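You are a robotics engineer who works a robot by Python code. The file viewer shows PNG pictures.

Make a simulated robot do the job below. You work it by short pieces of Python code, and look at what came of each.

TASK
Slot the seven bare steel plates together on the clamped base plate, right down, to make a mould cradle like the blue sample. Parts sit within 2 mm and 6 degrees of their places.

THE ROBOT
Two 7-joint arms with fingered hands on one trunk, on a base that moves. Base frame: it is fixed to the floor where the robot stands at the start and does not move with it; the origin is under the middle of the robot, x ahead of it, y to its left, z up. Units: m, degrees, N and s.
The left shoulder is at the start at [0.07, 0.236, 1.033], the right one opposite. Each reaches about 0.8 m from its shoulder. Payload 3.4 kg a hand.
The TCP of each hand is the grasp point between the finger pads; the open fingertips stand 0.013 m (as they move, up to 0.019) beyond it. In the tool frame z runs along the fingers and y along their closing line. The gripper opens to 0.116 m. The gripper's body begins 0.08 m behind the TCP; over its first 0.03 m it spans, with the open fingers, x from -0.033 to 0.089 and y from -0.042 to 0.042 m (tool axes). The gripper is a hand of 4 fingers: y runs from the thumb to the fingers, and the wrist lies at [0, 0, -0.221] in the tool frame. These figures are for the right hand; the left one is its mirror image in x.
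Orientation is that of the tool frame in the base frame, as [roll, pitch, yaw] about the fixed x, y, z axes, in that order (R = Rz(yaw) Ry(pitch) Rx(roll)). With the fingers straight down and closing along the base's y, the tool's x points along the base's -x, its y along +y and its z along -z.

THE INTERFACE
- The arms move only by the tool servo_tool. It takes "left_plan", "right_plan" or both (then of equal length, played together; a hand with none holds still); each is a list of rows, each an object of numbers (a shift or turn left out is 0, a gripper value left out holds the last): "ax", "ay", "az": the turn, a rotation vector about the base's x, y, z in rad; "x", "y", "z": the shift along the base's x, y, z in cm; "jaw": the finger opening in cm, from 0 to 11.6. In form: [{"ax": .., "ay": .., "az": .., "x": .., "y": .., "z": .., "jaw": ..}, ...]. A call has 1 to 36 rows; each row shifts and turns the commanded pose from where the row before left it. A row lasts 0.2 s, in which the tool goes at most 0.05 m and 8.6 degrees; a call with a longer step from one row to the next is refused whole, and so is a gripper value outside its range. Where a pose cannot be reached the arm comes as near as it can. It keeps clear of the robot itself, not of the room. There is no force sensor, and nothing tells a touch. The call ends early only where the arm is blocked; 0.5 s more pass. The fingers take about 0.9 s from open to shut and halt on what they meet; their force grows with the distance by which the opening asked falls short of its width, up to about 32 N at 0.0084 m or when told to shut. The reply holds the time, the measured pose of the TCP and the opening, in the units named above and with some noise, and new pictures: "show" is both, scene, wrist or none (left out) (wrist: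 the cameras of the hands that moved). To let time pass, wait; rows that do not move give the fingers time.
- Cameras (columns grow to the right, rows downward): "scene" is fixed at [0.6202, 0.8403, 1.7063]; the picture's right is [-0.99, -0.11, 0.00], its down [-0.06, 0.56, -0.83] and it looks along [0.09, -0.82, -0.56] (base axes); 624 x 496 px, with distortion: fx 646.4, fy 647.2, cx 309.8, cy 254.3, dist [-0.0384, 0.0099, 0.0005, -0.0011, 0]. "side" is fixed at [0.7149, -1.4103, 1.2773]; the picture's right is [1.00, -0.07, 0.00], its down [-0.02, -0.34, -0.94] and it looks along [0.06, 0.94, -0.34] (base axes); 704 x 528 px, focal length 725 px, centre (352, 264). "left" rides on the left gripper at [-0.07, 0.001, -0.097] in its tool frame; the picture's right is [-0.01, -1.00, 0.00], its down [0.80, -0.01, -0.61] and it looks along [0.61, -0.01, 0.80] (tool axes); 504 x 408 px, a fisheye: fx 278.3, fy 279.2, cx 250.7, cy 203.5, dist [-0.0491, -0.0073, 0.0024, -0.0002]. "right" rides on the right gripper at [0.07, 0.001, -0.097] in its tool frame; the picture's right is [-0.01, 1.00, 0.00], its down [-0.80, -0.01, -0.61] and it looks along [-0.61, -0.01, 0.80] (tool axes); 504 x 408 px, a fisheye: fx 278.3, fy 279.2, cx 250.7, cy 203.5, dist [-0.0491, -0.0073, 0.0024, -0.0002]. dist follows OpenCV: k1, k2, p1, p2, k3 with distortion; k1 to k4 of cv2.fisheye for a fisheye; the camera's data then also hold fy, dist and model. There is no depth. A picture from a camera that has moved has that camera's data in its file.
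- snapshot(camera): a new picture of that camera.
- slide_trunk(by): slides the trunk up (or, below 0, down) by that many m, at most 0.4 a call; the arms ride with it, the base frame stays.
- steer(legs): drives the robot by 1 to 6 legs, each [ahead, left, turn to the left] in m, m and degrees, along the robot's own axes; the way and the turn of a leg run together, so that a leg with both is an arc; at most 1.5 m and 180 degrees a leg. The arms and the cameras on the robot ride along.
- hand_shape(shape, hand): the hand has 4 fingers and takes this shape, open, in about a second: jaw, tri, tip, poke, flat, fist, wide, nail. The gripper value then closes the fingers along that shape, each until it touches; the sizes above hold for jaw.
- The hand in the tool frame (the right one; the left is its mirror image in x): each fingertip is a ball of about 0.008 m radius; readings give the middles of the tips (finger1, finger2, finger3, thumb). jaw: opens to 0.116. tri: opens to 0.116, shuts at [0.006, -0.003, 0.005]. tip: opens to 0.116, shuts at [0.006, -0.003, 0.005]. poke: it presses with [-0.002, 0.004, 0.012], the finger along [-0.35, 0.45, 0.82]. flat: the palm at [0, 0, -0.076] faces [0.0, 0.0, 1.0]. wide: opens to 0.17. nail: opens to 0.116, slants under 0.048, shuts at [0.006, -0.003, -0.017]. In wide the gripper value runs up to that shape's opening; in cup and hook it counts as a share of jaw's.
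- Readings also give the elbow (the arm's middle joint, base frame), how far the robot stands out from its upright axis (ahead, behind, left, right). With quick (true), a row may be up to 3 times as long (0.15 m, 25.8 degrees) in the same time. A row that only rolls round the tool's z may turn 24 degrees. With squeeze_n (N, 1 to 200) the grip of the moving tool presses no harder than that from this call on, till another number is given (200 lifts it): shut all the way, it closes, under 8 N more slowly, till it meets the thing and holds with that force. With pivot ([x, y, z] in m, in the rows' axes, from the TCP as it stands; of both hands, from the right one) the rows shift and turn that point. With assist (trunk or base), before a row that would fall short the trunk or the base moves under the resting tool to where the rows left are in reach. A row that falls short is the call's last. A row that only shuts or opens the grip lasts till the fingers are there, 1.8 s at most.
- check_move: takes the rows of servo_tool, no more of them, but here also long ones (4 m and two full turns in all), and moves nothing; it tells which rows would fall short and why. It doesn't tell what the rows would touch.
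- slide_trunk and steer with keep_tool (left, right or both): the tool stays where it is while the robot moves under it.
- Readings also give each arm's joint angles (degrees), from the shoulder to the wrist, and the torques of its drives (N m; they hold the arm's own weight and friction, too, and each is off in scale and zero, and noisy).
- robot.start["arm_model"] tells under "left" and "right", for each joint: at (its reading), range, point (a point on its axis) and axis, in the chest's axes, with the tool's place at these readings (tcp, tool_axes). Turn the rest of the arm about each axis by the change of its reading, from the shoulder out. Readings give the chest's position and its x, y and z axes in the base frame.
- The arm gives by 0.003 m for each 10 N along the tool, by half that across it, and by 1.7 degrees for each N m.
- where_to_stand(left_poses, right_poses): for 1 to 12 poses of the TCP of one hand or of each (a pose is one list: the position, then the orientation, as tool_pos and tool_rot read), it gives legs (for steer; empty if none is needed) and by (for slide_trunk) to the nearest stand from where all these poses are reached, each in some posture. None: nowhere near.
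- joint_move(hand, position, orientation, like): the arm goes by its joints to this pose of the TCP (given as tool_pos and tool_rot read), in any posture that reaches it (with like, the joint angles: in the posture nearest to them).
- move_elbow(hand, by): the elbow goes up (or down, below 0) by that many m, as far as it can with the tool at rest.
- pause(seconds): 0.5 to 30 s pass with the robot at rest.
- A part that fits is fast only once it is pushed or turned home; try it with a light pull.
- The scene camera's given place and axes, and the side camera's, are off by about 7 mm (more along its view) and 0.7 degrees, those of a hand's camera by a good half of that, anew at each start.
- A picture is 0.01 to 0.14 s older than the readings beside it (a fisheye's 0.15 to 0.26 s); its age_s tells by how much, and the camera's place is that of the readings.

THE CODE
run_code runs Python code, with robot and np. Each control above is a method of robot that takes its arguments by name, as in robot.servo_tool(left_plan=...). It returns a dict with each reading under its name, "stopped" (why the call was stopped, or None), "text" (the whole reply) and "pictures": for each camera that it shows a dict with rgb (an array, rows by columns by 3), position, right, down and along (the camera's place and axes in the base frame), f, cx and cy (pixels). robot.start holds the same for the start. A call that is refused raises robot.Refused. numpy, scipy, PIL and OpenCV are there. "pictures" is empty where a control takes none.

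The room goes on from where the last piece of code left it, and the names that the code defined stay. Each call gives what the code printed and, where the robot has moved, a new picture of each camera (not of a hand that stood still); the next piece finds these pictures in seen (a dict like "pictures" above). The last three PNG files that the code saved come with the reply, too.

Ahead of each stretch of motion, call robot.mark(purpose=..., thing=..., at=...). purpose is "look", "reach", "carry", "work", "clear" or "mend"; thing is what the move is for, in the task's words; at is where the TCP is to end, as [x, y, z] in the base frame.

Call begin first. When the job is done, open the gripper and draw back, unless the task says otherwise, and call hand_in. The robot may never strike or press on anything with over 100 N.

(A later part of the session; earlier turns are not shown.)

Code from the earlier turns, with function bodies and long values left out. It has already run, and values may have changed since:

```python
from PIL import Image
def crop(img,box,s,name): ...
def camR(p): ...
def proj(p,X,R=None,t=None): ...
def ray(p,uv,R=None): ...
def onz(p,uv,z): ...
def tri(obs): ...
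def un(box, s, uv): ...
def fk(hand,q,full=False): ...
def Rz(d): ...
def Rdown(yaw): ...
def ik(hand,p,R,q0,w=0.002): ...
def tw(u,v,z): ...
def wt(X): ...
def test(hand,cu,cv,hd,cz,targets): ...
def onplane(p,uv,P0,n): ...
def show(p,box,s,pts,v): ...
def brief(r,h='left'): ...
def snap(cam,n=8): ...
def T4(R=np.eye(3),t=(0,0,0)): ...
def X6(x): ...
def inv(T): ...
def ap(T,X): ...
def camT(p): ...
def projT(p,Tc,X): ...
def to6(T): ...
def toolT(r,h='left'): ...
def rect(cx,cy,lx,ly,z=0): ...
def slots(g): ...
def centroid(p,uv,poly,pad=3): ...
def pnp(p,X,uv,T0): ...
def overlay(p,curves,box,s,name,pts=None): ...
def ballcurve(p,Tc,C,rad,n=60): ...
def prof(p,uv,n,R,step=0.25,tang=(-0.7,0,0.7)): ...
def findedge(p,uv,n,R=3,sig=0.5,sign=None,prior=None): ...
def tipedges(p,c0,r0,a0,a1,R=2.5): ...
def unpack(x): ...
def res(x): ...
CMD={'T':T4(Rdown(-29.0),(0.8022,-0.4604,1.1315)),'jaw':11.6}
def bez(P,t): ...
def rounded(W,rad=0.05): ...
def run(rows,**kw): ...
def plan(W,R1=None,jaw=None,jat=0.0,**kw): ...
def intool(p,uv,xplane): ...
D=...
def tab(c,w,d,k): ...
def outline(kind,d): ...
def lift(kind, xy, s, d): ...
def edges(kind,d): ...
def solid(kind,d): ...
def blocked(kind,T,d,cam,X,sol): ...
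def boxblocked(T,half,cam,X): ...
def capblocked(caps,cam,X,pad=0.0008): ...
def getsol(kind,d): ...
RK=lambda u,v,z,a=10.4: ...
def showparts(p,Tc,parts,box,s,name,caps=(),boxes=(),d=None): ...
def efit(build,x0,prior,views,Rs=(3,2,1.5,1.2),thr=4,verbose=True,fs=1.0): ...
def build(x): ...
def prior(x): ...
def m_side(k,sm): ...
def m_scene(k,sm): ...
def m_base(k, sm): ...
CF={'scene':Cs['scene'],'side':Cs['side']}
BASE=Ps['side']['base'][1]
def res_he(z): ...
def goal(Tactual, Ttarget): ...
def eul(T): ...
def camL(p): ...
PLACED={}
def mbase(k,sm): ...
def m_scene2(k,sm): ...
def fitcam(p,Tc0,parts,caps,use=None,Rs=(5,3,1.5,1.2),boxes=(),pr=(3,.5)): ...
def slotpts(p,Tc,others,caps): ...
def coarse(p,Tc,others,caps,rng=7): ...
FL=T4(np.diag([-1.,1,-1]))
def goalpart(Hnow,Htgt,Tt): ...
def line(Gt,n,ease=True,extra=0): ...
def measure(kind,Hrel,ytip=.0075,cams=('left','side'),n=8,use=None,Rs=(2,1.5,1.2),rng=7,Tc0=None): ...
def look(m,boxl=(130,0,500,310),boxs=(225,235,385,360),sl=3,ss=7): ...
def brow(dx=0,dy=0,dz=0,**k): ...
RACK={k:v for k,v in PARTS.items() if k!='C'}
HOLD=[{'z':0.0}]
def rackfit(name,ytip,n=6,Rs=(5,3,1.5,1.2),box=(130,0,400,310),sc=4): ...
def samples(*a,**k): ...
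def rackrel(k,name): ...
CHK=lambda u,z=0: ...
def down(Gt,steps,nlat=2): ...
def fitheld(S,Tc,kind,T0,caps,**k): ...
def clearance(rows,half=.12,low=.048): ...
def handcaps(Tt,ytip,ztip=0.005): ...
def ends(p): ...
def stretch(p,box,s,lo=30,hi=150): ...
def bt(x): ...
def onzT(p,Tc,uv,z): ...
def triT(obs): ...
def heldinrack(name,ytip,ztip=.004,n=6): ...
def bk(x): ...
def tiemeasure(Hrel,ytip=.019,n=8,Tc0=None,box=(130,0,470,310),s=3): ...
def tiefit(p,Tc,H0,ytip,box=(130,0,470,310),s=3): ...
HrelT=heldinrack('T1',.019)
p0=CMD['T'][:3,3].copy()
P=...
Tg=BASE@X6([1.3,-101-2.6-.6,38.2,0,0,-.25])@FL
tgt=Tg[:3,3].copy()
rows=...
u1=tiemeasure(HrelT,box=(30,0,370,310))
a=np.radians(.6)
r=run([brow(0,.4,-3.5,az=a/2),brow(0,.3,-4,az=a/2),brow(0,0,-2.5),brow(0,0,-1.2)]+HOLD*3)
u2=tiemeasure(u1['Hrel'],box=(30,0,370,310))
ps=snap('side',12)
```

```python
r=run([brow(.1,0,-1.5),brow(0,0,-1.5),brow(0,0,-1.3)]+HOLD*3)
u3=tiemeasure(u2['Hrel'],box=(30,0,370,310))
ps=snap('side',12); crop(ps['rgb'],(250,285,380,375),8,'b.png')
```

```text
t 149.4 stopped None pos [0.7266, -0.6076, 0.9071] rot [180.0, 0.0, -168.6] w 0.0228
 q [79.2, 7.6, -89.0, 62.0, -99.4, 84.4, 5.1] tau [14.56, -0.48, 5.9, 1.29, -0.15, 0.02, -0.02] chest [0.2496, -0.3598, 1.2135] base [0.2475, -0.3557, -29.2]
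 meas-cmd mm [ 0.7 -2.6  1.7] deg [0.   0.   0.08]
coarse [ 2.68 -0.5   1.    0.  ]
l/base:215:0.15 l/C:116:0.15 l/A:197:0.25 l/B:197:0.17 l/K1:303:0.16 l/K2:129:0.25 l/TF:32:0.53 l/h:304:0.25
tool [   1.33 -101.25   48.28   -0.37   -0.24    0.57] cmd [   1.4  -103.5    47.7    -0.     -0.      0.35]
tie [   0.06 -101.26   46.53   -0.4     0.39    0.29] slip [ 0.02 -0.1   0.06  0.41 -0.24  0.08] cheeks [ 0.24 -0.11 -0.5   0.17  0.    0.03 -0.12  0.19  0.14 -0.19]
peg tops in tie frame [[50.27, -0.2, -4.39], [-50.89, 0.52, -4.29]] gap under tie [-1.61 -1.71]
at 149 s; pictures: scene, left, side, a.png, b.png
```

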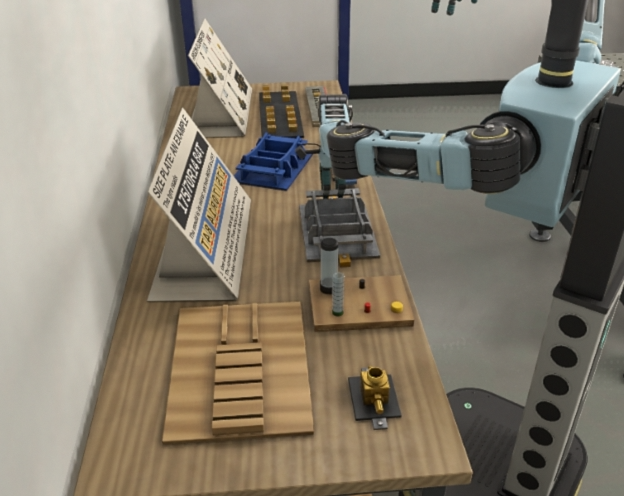

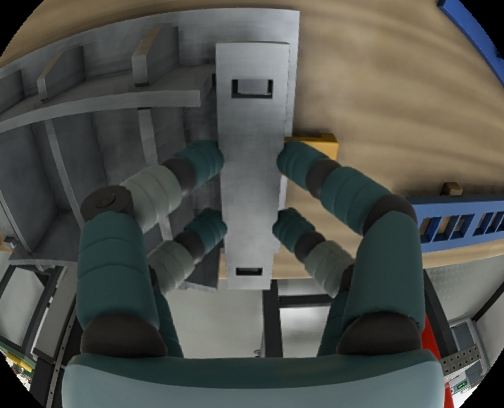

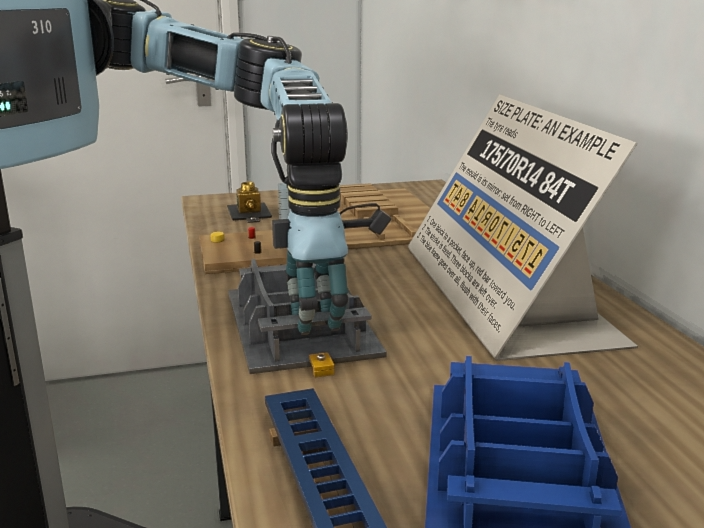

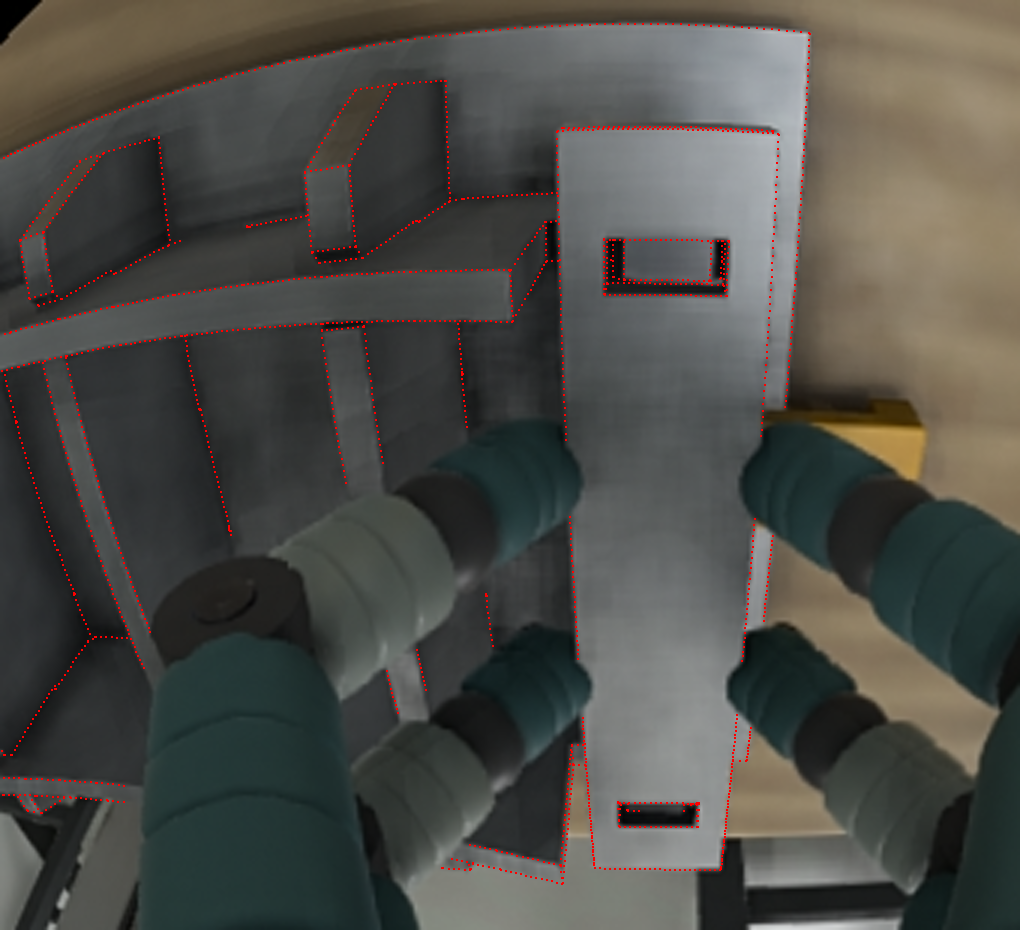

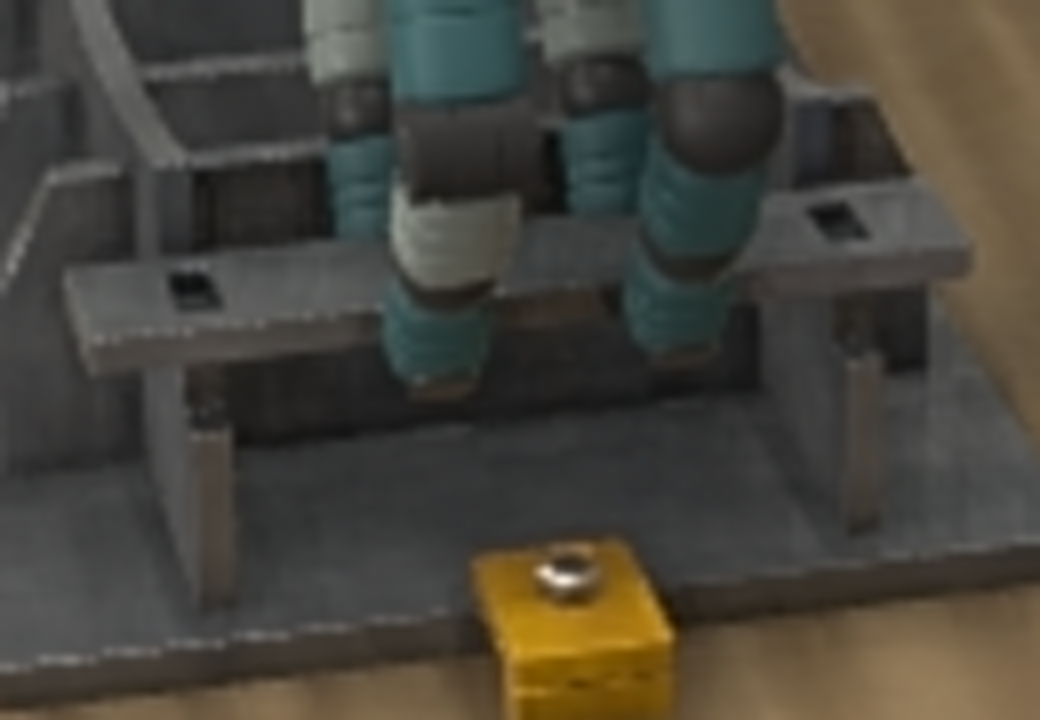

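```python
r=run([brow(0,0,-2.2),brow(0,0,-2.0)]+HOLD*2)
u4=tiemeasure(u3['Hrel'],box=(30,0,370,310))
if u4['peg'][:,2].min()>-2.2:
    r=run([{'jaw':2.9}]+HOLD*3)
    p=snap('left',8)
    u5=tiefit(p,u4['Tc'].copy(),BASE@X6([0,-101,36,0,0,.2]),.0225,box=(30,0,370,310))
ps=snap('side',12); crop(ps['rgb'],(250,285,380,375),8,'b.png')
```

```text
t 150.3 stopped None pos [0.7267, -0.6073, 0.9019] rot [180.0, -0.1, -168.7] w 0.0228
 q [78.8, 7.3, -89.2, 61.3, -99.5, 84.0, 4.7] tau [14.34, -1.19, 5.84, 1.07, -0.3, -0.2, -0.02] chest [0.2493, -0.3596, 1.2135] base [0.2475, -0.3557, -29.2]
 meas-cmd mm [ 0.8 -2.3  0.7] deg [-0.02  0.1  -0.02]
coarse [ 2.65 -0.5   0.5  -1.5 ]
l/base:218:0.16 l/C:117:0.22 l/A:196:0.24 l/B:202:0.15 l/K1:309:0.18 l/K2:150:0.30 l/TF:26:0.41 l/h:291:0.24
tool [   1.78 -101.55   44.61   -0.3    -0.16    0.53] cmd [   1.4  -103.5    43.5    -0.     -0.      0.35]
tie [   0.6  -101.54   42.82   -0.34    1.09    0.08] slip [ 0.09  0.02 -0.05 -0.01  0.63 -0.17] cheeks [ 0.22 -0.15 -0.59  0.15 -0.01  0.    0.15  0.17 -0.04 -0.06]
peg tops in tie frame [[49.67, 0.26, -0.16], [-50.82, 0.61, -1.21]] gap under tie [-5.84 -4.79]
t 151.7 stopped None pos [0.727, -0.6071, 0.9017] rot [180.0, 0.0, -168.6] w 0.0282
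 q [78.8, 7.2, -89.2, 61.1, -99.6, 83.9, 4.7] tau [13.56, -0.91, 5.28, 1.43, -0.14, -0.04, -0.01] chest [0.2494, -0.3597, 1.2135] base [0.2475, -0.3557, -29.2]
 meas-cmd mm [ 1.1 -2.1  0.5] deg [0.   0.   0.08]
l/base:232:0.17 l/C:114:0.20 l/A:181:0.25 l/B:193:0.18 l/K1:313:0.17 l/K2:170:0.28 l/TF:26:0.32 l/h:295:0.22
tool [   2.35 -101.97   43.62   -0.34   -0.25    0.55] tie [   0.43 -101.43   36.09   -2.43    0.64   -0.  ] cheeks [ 0.18 -0.16 -0.62  0.1  -0.05  0.07 -0.1   0.16  0.13 -0.14]
at 152 s; pictures: scene, left, side, a.png, b.png
```

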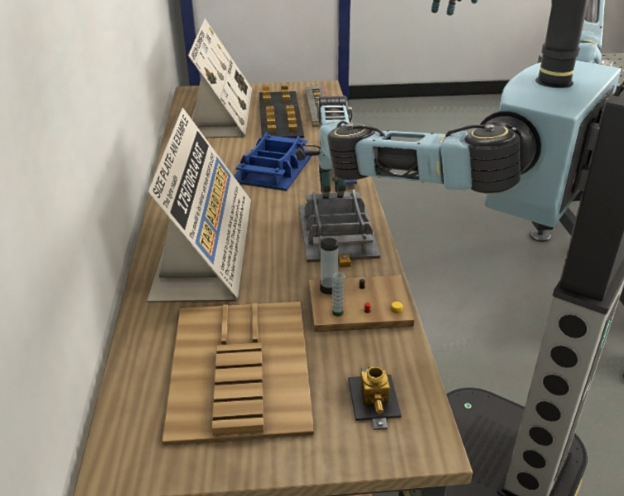

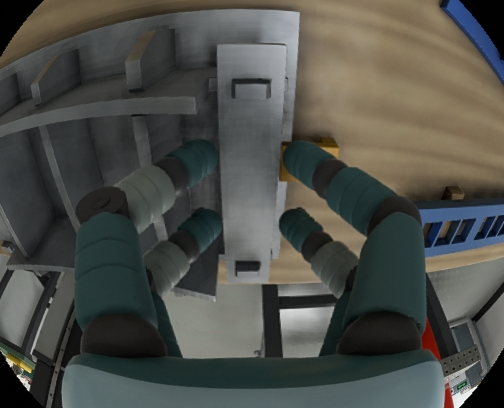

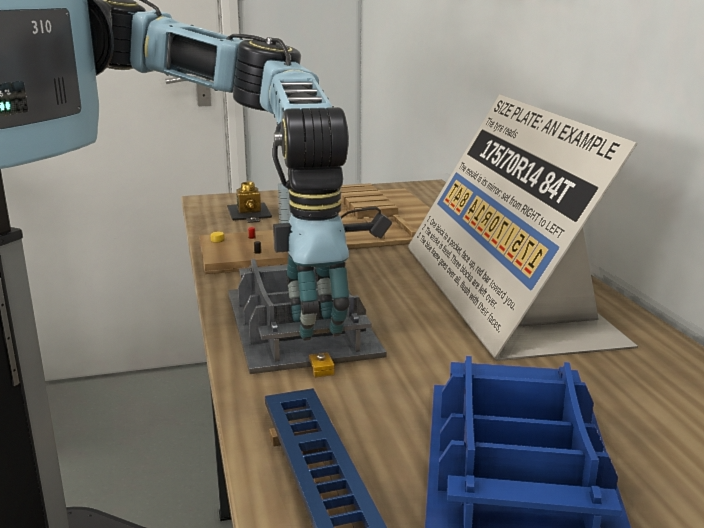

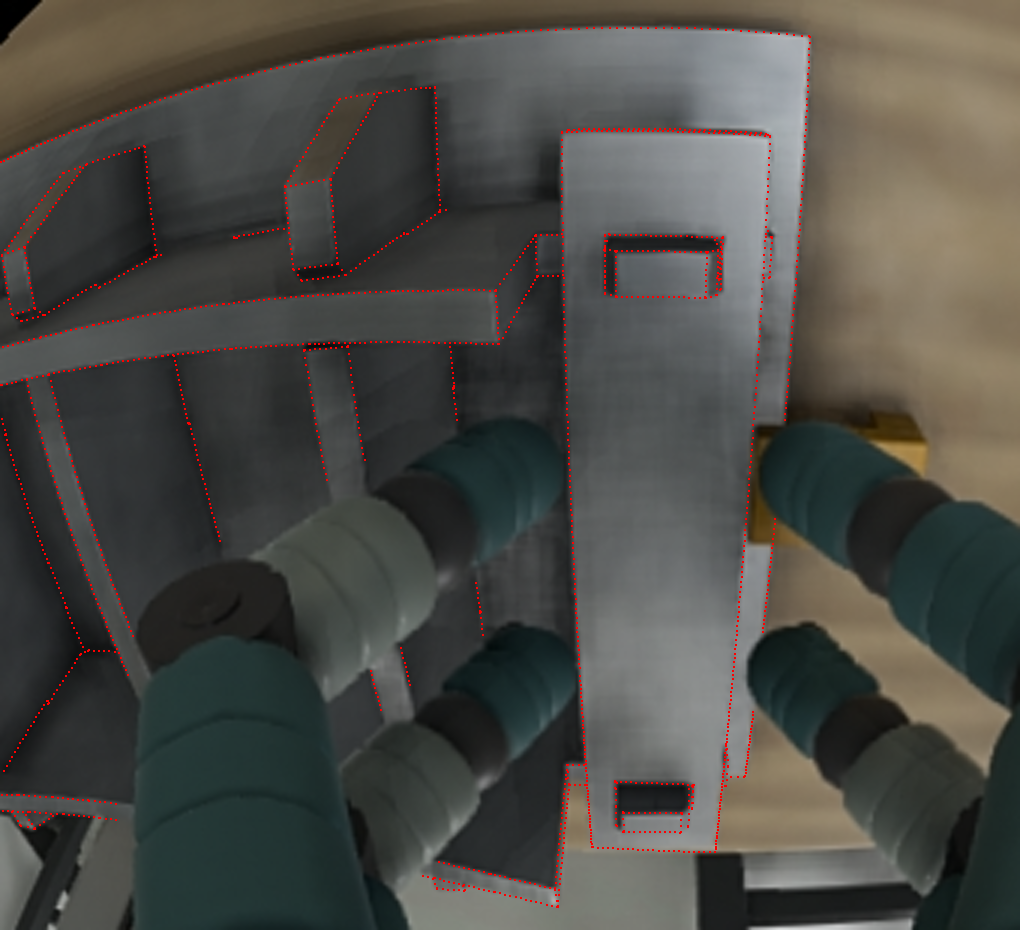

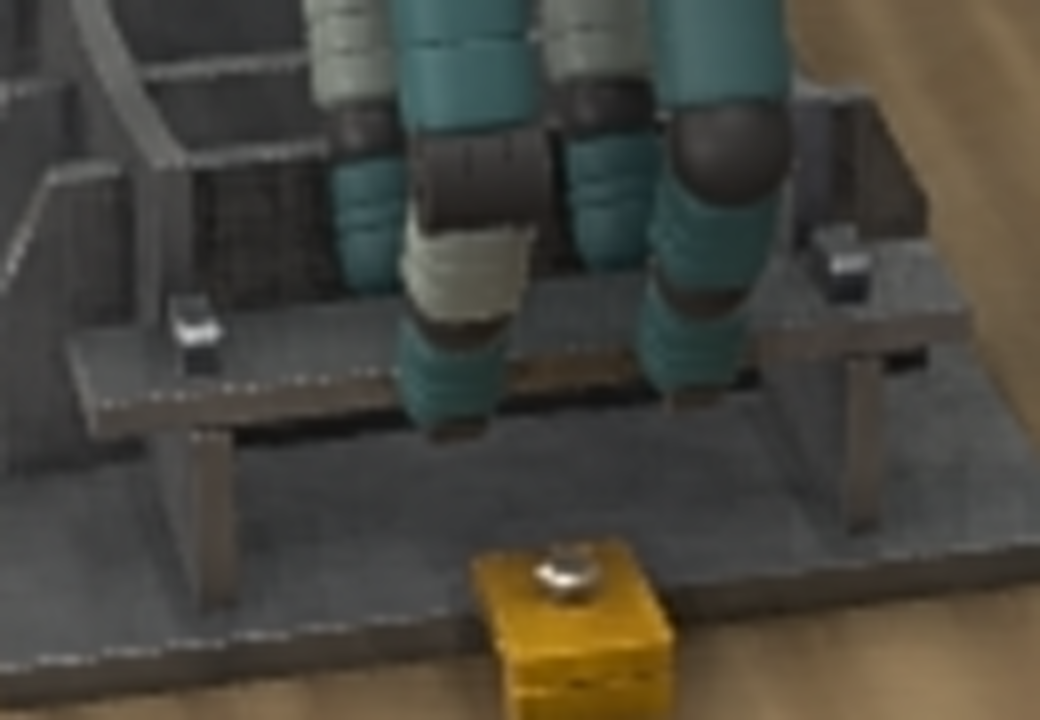

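```python
PLACED['TN']=('tie',BASE@X6([.3,-101.2,36,0,0,0]))
p0=CMD['T'][:3,3].copy(); pe=ap(BASE,[0,-.025,.225])
rows=plan([p0+[0,0,.11],pe],CMD['T'][:3,:3],jaw=11.6,jat=.5,v0=.007,v1=.008,acc=.010,rad=[.06])
P=p0.copy()
for w in rows:
    P=P+np.array([w.get(k,0) for k in 'xyz'])/100; print((ap(inv(BASE),P)*1000).round(0),w.get('jaw'))
print(robot.check_move(left_plan=rows)['text'][:100])
robot.mark(purpose='clear',thing='mould cradle',at=[float(v) for v in pe])
r=run(rows+HOLD*2,squeeze_n=200)
```

```text
[   1. -104.   55.] None
[   1. -104.   76.] None
[   1. -103.  106.] None
[  1. -94. 145.] None
[  1. -73. 180.] 11.6
[  0. -50. 202.] None
[  0. -34. 217.] None
[  0. -25. 225.] None
every row is in reach
left fingertips at the last pose, as now bent (base frame): [[0.724, -0.506, 1
t 153.9 stopped None pos [0.7101, -0.5328, 1.0836] rot [-179.8, 0.0, -168.7] w 0.1159
 q [93.6, 24.6, -78.4, 87.5, -87.4, 103.0, 13.8] tau [13.47, -0.22, 6.39, -0.33, -0.04, 0.0, 0.0] chest [0.2497, -0.3583, 1.2137] base [0.2475, -0.3557, -29.2]
 meas-cmd mm [ 0.5 -4.6  0.9] deg [-0.2  -0.04 -0.02]
at 154 s; pictures: scene, left, side
```

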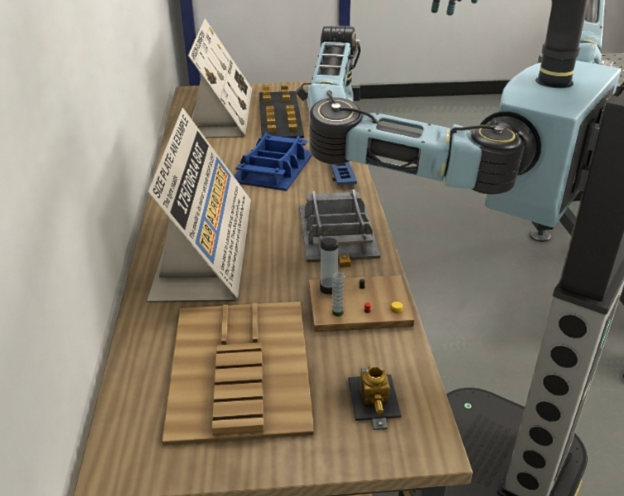

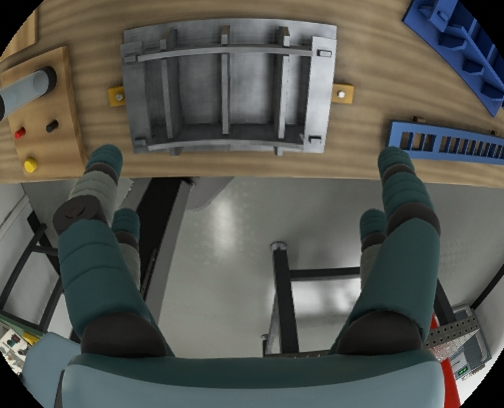

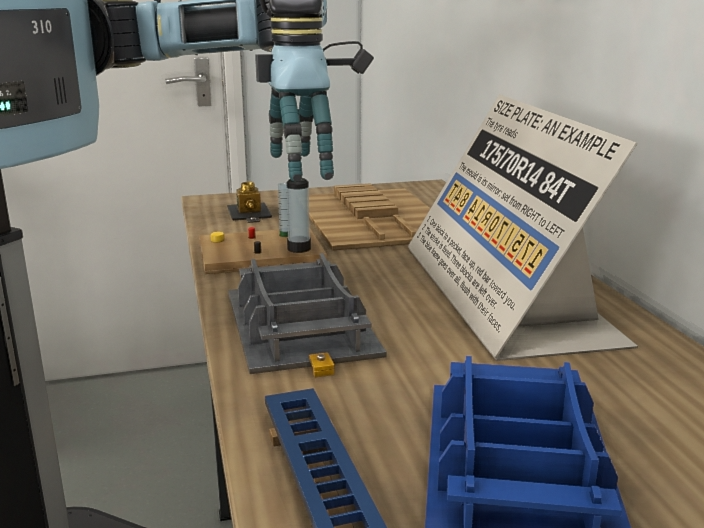

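```python
for k,v in PLACED.items(): print(k,v[0],to6(inv(BASE)@v[1]).round(2))
print({k:(type(v), getattr(v,'shape',None)) for k,v in CF.items()})
pl=snap('left',12); ps=snap('side',16); pc=snap('scene',16)
crop(ps['rgb'],(215,240,400,385),6,'b.png'); crop(pc['rgb'],(225,125,395,275),6,'c.png'); crop(pl['rgb'],(100,5,360,170),4,'a.png')
```

```text
C rib [ 0. 60.  0.  0.  0.  0.]
A rib [  0.08 -60.2    0.     0.     0.     0.  ]
B ribm [0.3 0.1 0.  0.  0.  0. ]
K1 cheek [ 50.05  -0.     0.3    0.     0.   -89.73]
K2 cheek [-50.3  -0.    0.4   0.    0.  -90. ]
TF tie [ -0.1 101.2  36.    0.    0.   -0.3]
TN tie [   0.3 -101.2   36.     0.     0.     0. ]
{'scene': (<class 'numpy.ndarray'>, (4, 4)), 'side': (<class 'numpy.ndarray'>, (4, 4))}
at 154 s; pictures: b.png, c.png, a.png
```

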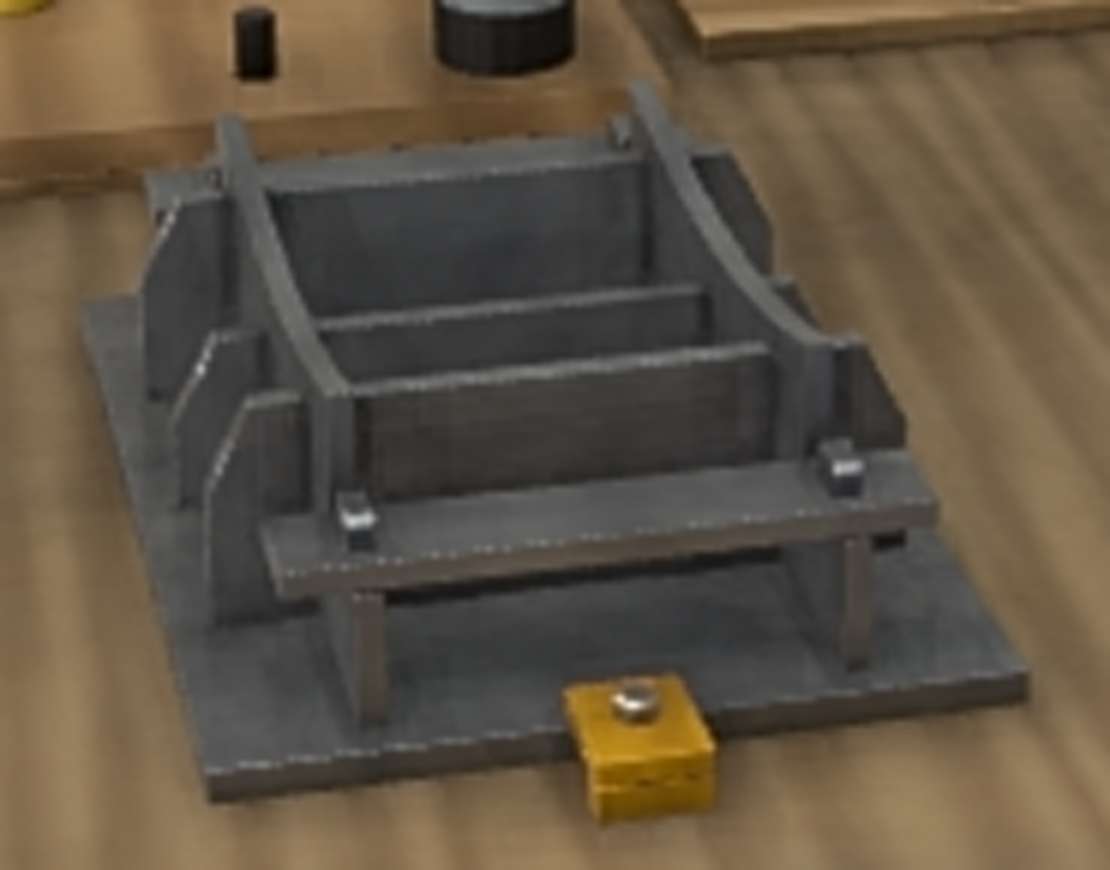

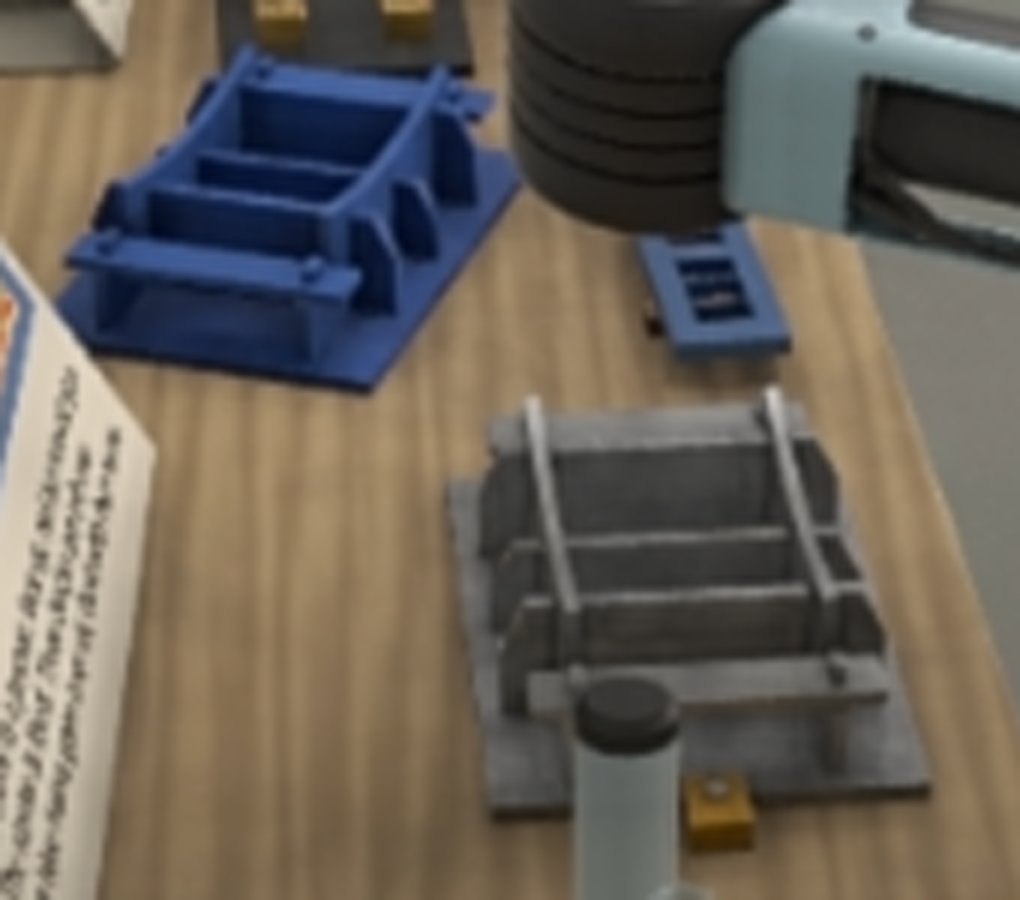

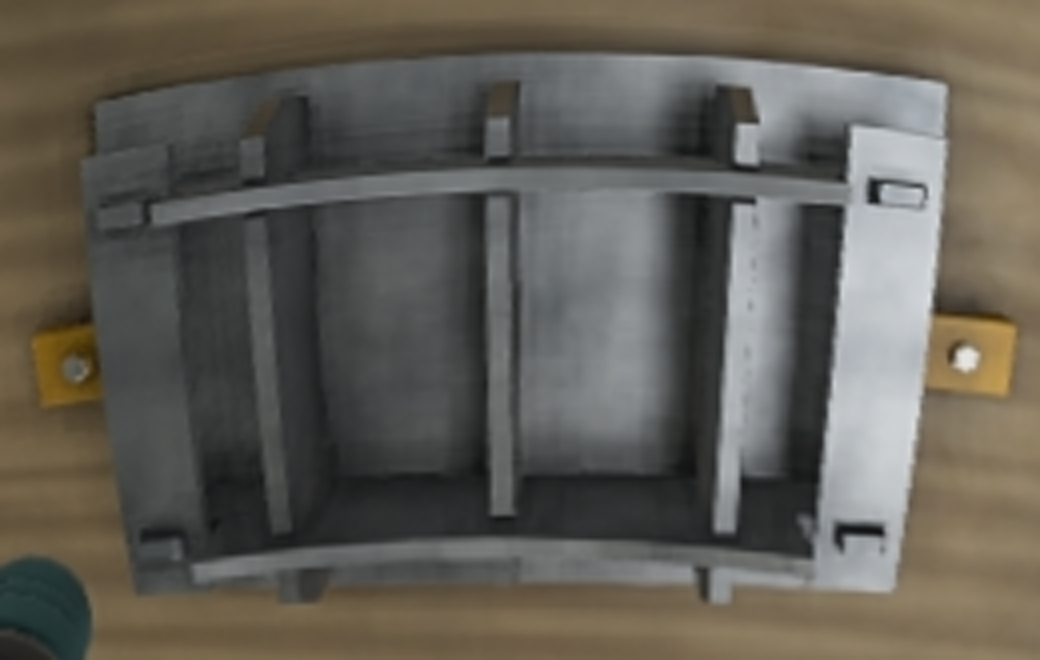

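```python
NOM={'C':('rib',BASE@X6([0,60,0,0,0,0])),'B':('ribm',BASE@X6([0,0,0,0,0,0])),'A':('rib',BASE@X6([0,-60,0,0,0,0])),
 'K1':('cheek',BASE@X6([50,0,0,0,0,-90])),'K2':('cheek',BASE@X6([-50,0,0,0,0,-90])),'TF':('tie',BASE@X6([0,101,36,0,0,0])),'TN':('tie',BASE@X6([0,-101,36,0,0,0]))}
names=list(NOM); TcL=camL(pl); TcL[:3,3]+=BASE[:3,:3]@[0,.004,0]
cyl=[(np.array([.703,-.243,.86]),np.array([.703,-.243,.986]),.02)]
def b0(x):
    P_={'base':('base',BASE),**NOM}
    return D,{'l':TcL@X6(x[:6]),'s':CF['side']@X6(x[6:12]),'c':CF['scene']@X6(x[12:18])},{'l':P_,'s':P_,'c':P_}
V={'l':dict(p=pl,sig=.25,thr=3),'s':dict(p=ps,sig=.25,thr=3),'c':dict(p=pc,sig=.3,thr=3,caps=cyl)}
prc=np.r_[3,3,3,.4,.4,.4,[1,1,1,.05,.05,.05]*2]
x0,sd,M=efit(b0,np.zeros(18),lambda x:x/prc,V,(3,2,1.5,1.2)); print(x0.round(2))
def b1(x):
    d,C_,_=b0(x[:18]); P_={'base':('base',BASE),**{k:(NOM[k][0],NOM[k][1]@X6(x[18+6*i:24+6*i])) for i,k in enumerate(names)}}
    return d,C_,{'l':P_,'s':P_,'c':P_}
x1,sd,M=efit(b1,np.r_[x0,np.zeros(42)],lambda x:x/np.r_[prc,[3,3,3,3,3,3]*7],V,(2,1.5,1.2))
for i,k in enumerate(names): print(k,x1[18+6*i:24+6*i].round(2),'sd',sd[18+6*i:24+6*i].round(2))
_,C_,P_=b0(x1[:18])
showparts(ps,C_['s'],P_['s'],(215,240,400,385),6,'b.png'); showparts(pc,C_['c'],P_['c'],(290,180,390,270),10,'c.png',cyl); showparts(pl,C_['l'],P_['l'],(100,5,360,170),4,'a.png')
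```

```text
l/base:228:0.14 l/C:158:0.19 l/B:149:0.14 l/A:139:0.29 l/K1:236:0.21 l/K2:225:0.23 l/TF:163:0.18 l/TN:103:0.16 s/base:164:0.43 s/C:41:0.21 s/B:98:0.13 s/A:148:0.20 s/K1:102:0.20 s/K2:93:0.31 s/TF:43:0.27 s/TN:170:0.23 c/base:136:0.32 c/C:28:0.23 c/B:13:0.20 c/A:17:0.31 c/K1:40:0.15 c/K2:50:0.13 c/TF:56:0.18 c/TN:43:0.19
[-1.05 -1.59  0.69  0.35  0.52  0.32 -0.64 -0.1   1.36 -0.02  0.02 -0.02  0.42  1.05 -1.88 -0.   -0.    0.  ]
l/base:225:0.14 l/C:151:0.13 l/B:147:0.13 l/A:139:0.23 l/K1:235:0.16 l/K2:223:0.25 l/TF:154:0.12 l/TN:103:0.13 s/base:163:0.40 s/C:29:0.14 s/B:99:0.11 s/A:148:0.14 s/K1:101:0.14 s/K2:91:0.27 s/TF:42:0.21 s/TN:167:0.16 c/base:132:0.31 c/C:26:0.18 c/B:13:0.23 c/A:23:0.35 c/K1:38:0.11 c/K2:50:0.13 c/TF:54:0.13 c/TN:44:0.17
C [ 0.23  0.09  0.43 -0.03  0.39 -0.2 ] sd [0.11 0.14 0.24 0.15 0.2  0.08]
B [ 0.25  0.03  0.67  0.05  0.03 -0.09] sd [0.11 0.09 0.1  0.12 0.09 0.06]
A [ 0.15  0.39  0.82  0.55 -0.02 -0.11] sd [0.1  0.14 0.08 0.15 0.07 0.06]
K1 [ 0.08  0.18  0.98 -0.04 -0.06  0.23] sd [0.13 0.07 0.16 0.1  0.1  0.03]
K2 [-0.41  0.15  0.87  0.03  0.03 -0.05] sd [0.13 0.11 0.15 0.12 0.09 0.05]
TF [ 0.34 -0.    1.27 -0.64  0.21 -0.26] sd [0.12 0.1  0.14 0.37 0.13 0.09]
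TN [ 0.18 -0.17  0.9   0.84  0.03 -0.17] sd [0.1  0.09 0.07 0.17 0.07 0.06]
at 154 s; pictures: b.png, c.png, a.png
```

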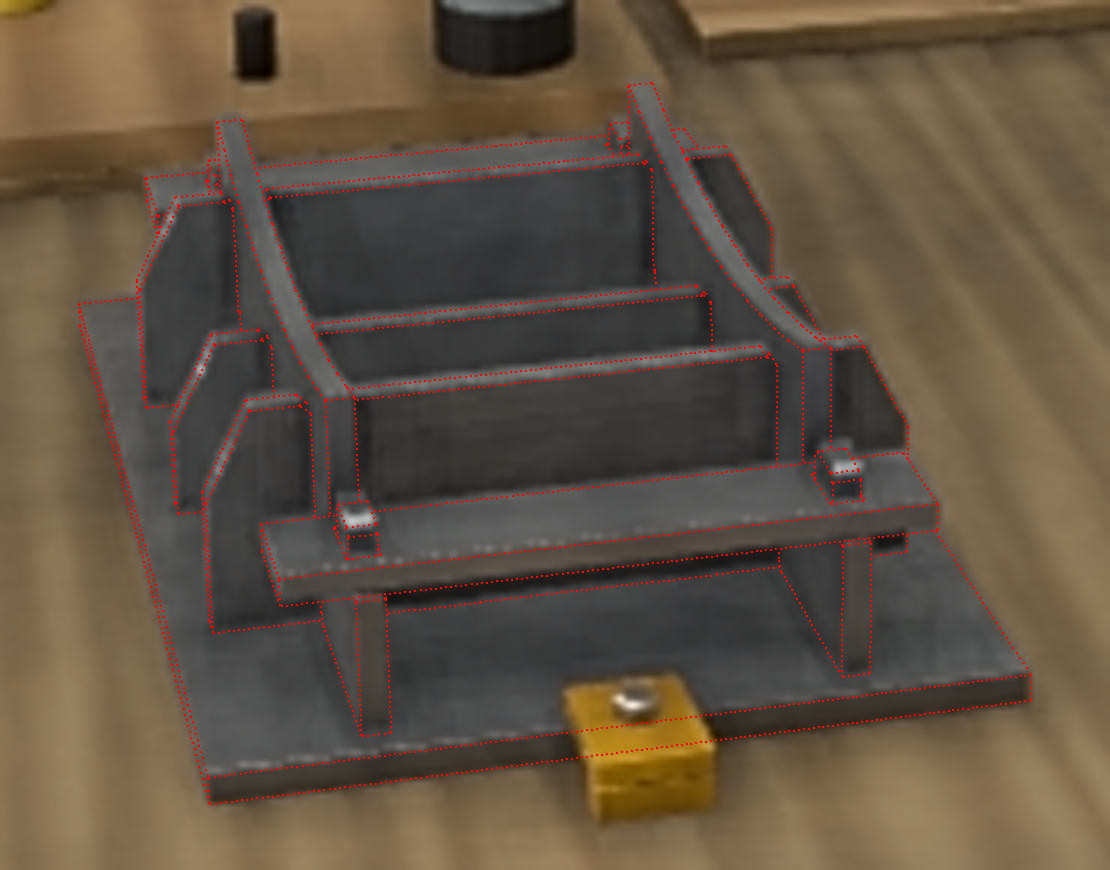

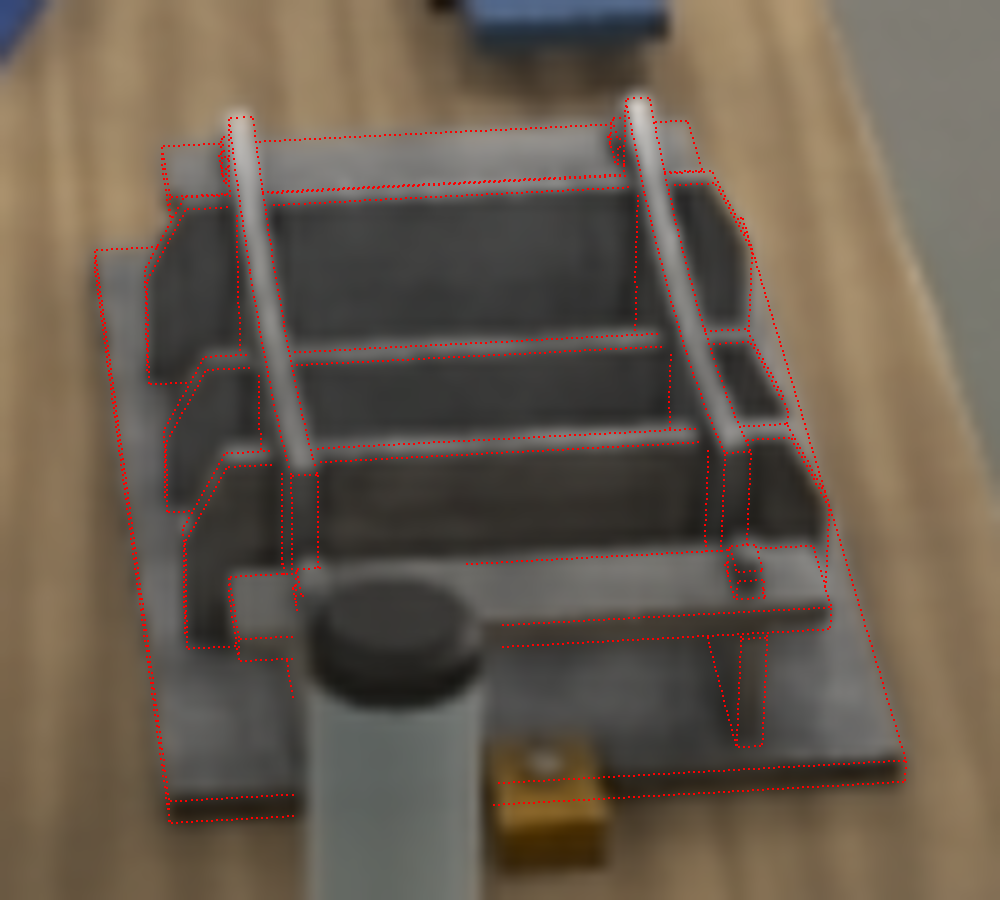

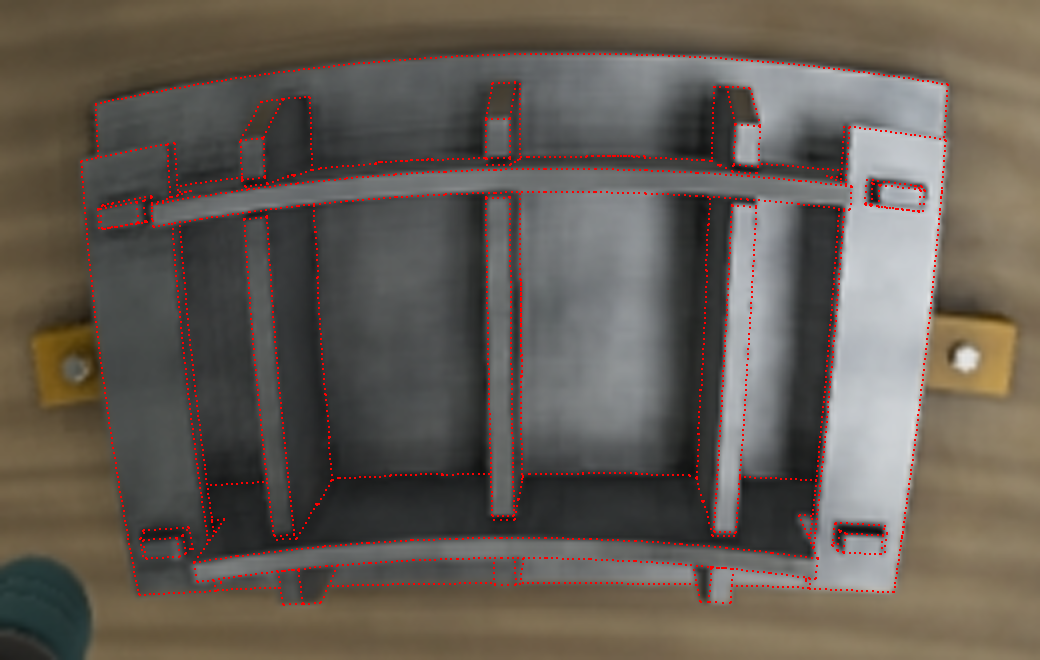

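```python
s0=robot.start['pictures']
Image.fromarray(np.hstack([s0['scene']['rgb'],pc['rgb']])).save('d.png')
Image.fromarray(np.hstack([s0['side']['rgb'],ps['rgb']])).save('e.png')
df=[np.clip(np.abs(s0[k]['rgb'].astype(float)-q['rgb'].astype(float)).max(2)*4,0,255).astype(np.uint8) for k,q in(('scene',pc),('side',ps))]
Image.fromarray(np.hstack([np.pad(df[0],((0,32),(0,0))),df[1]])).save('f.png')
```

```text
at 154 s; pictures: d.png, e.png, f.png
```

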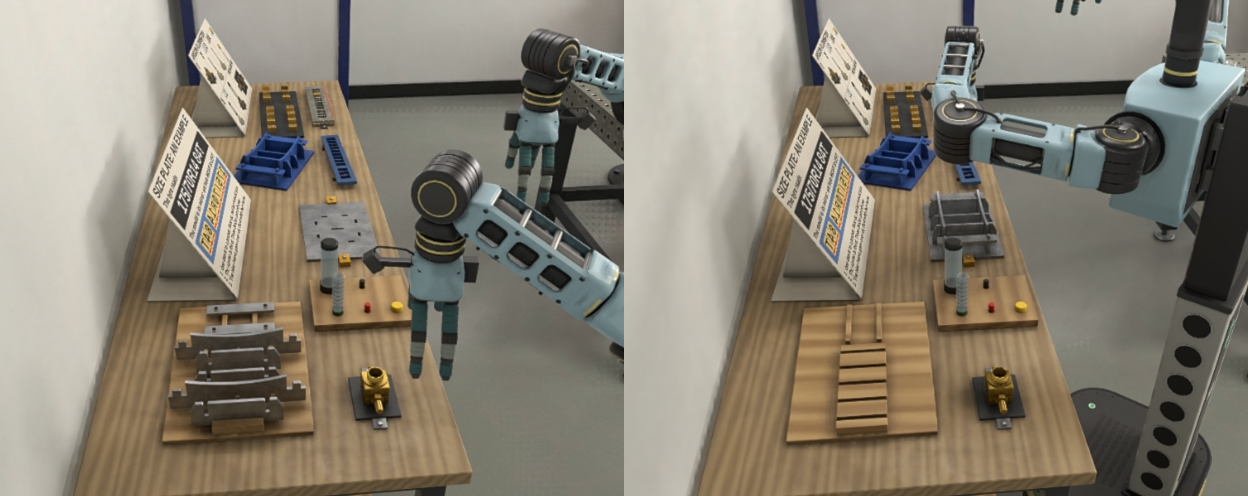

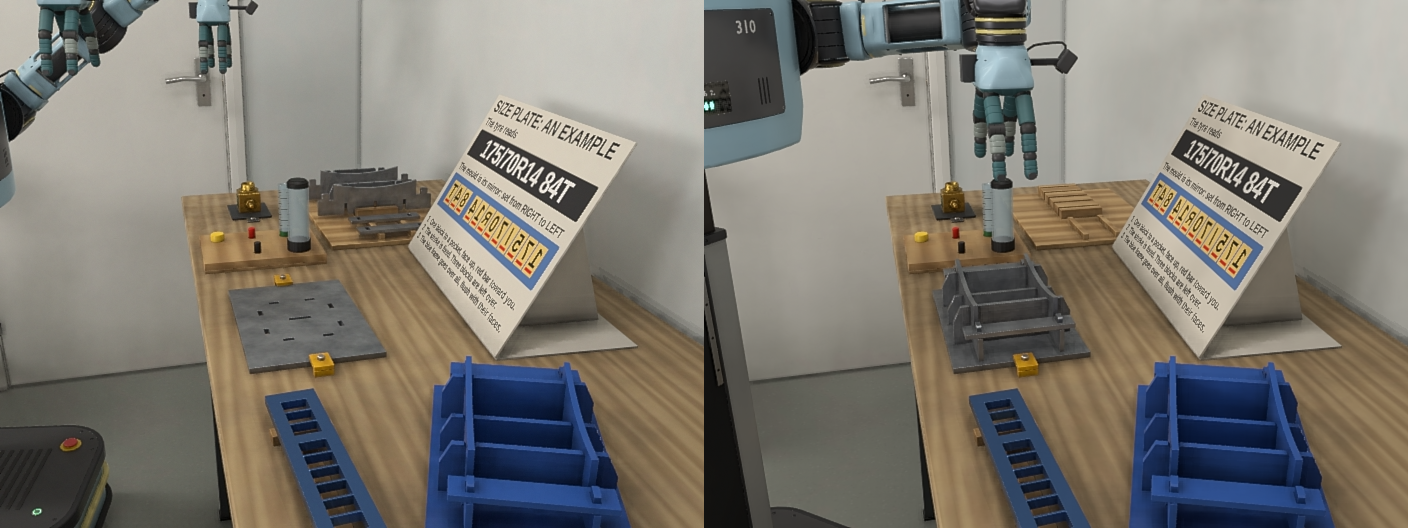

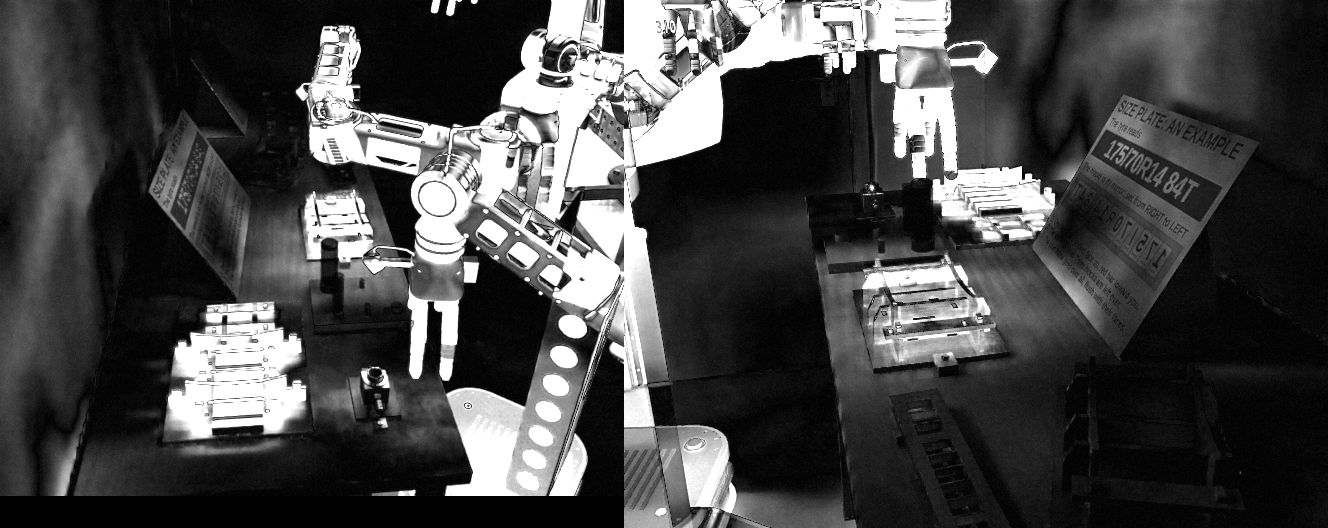

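Request:
hand_in()

```text
Handed in.
```

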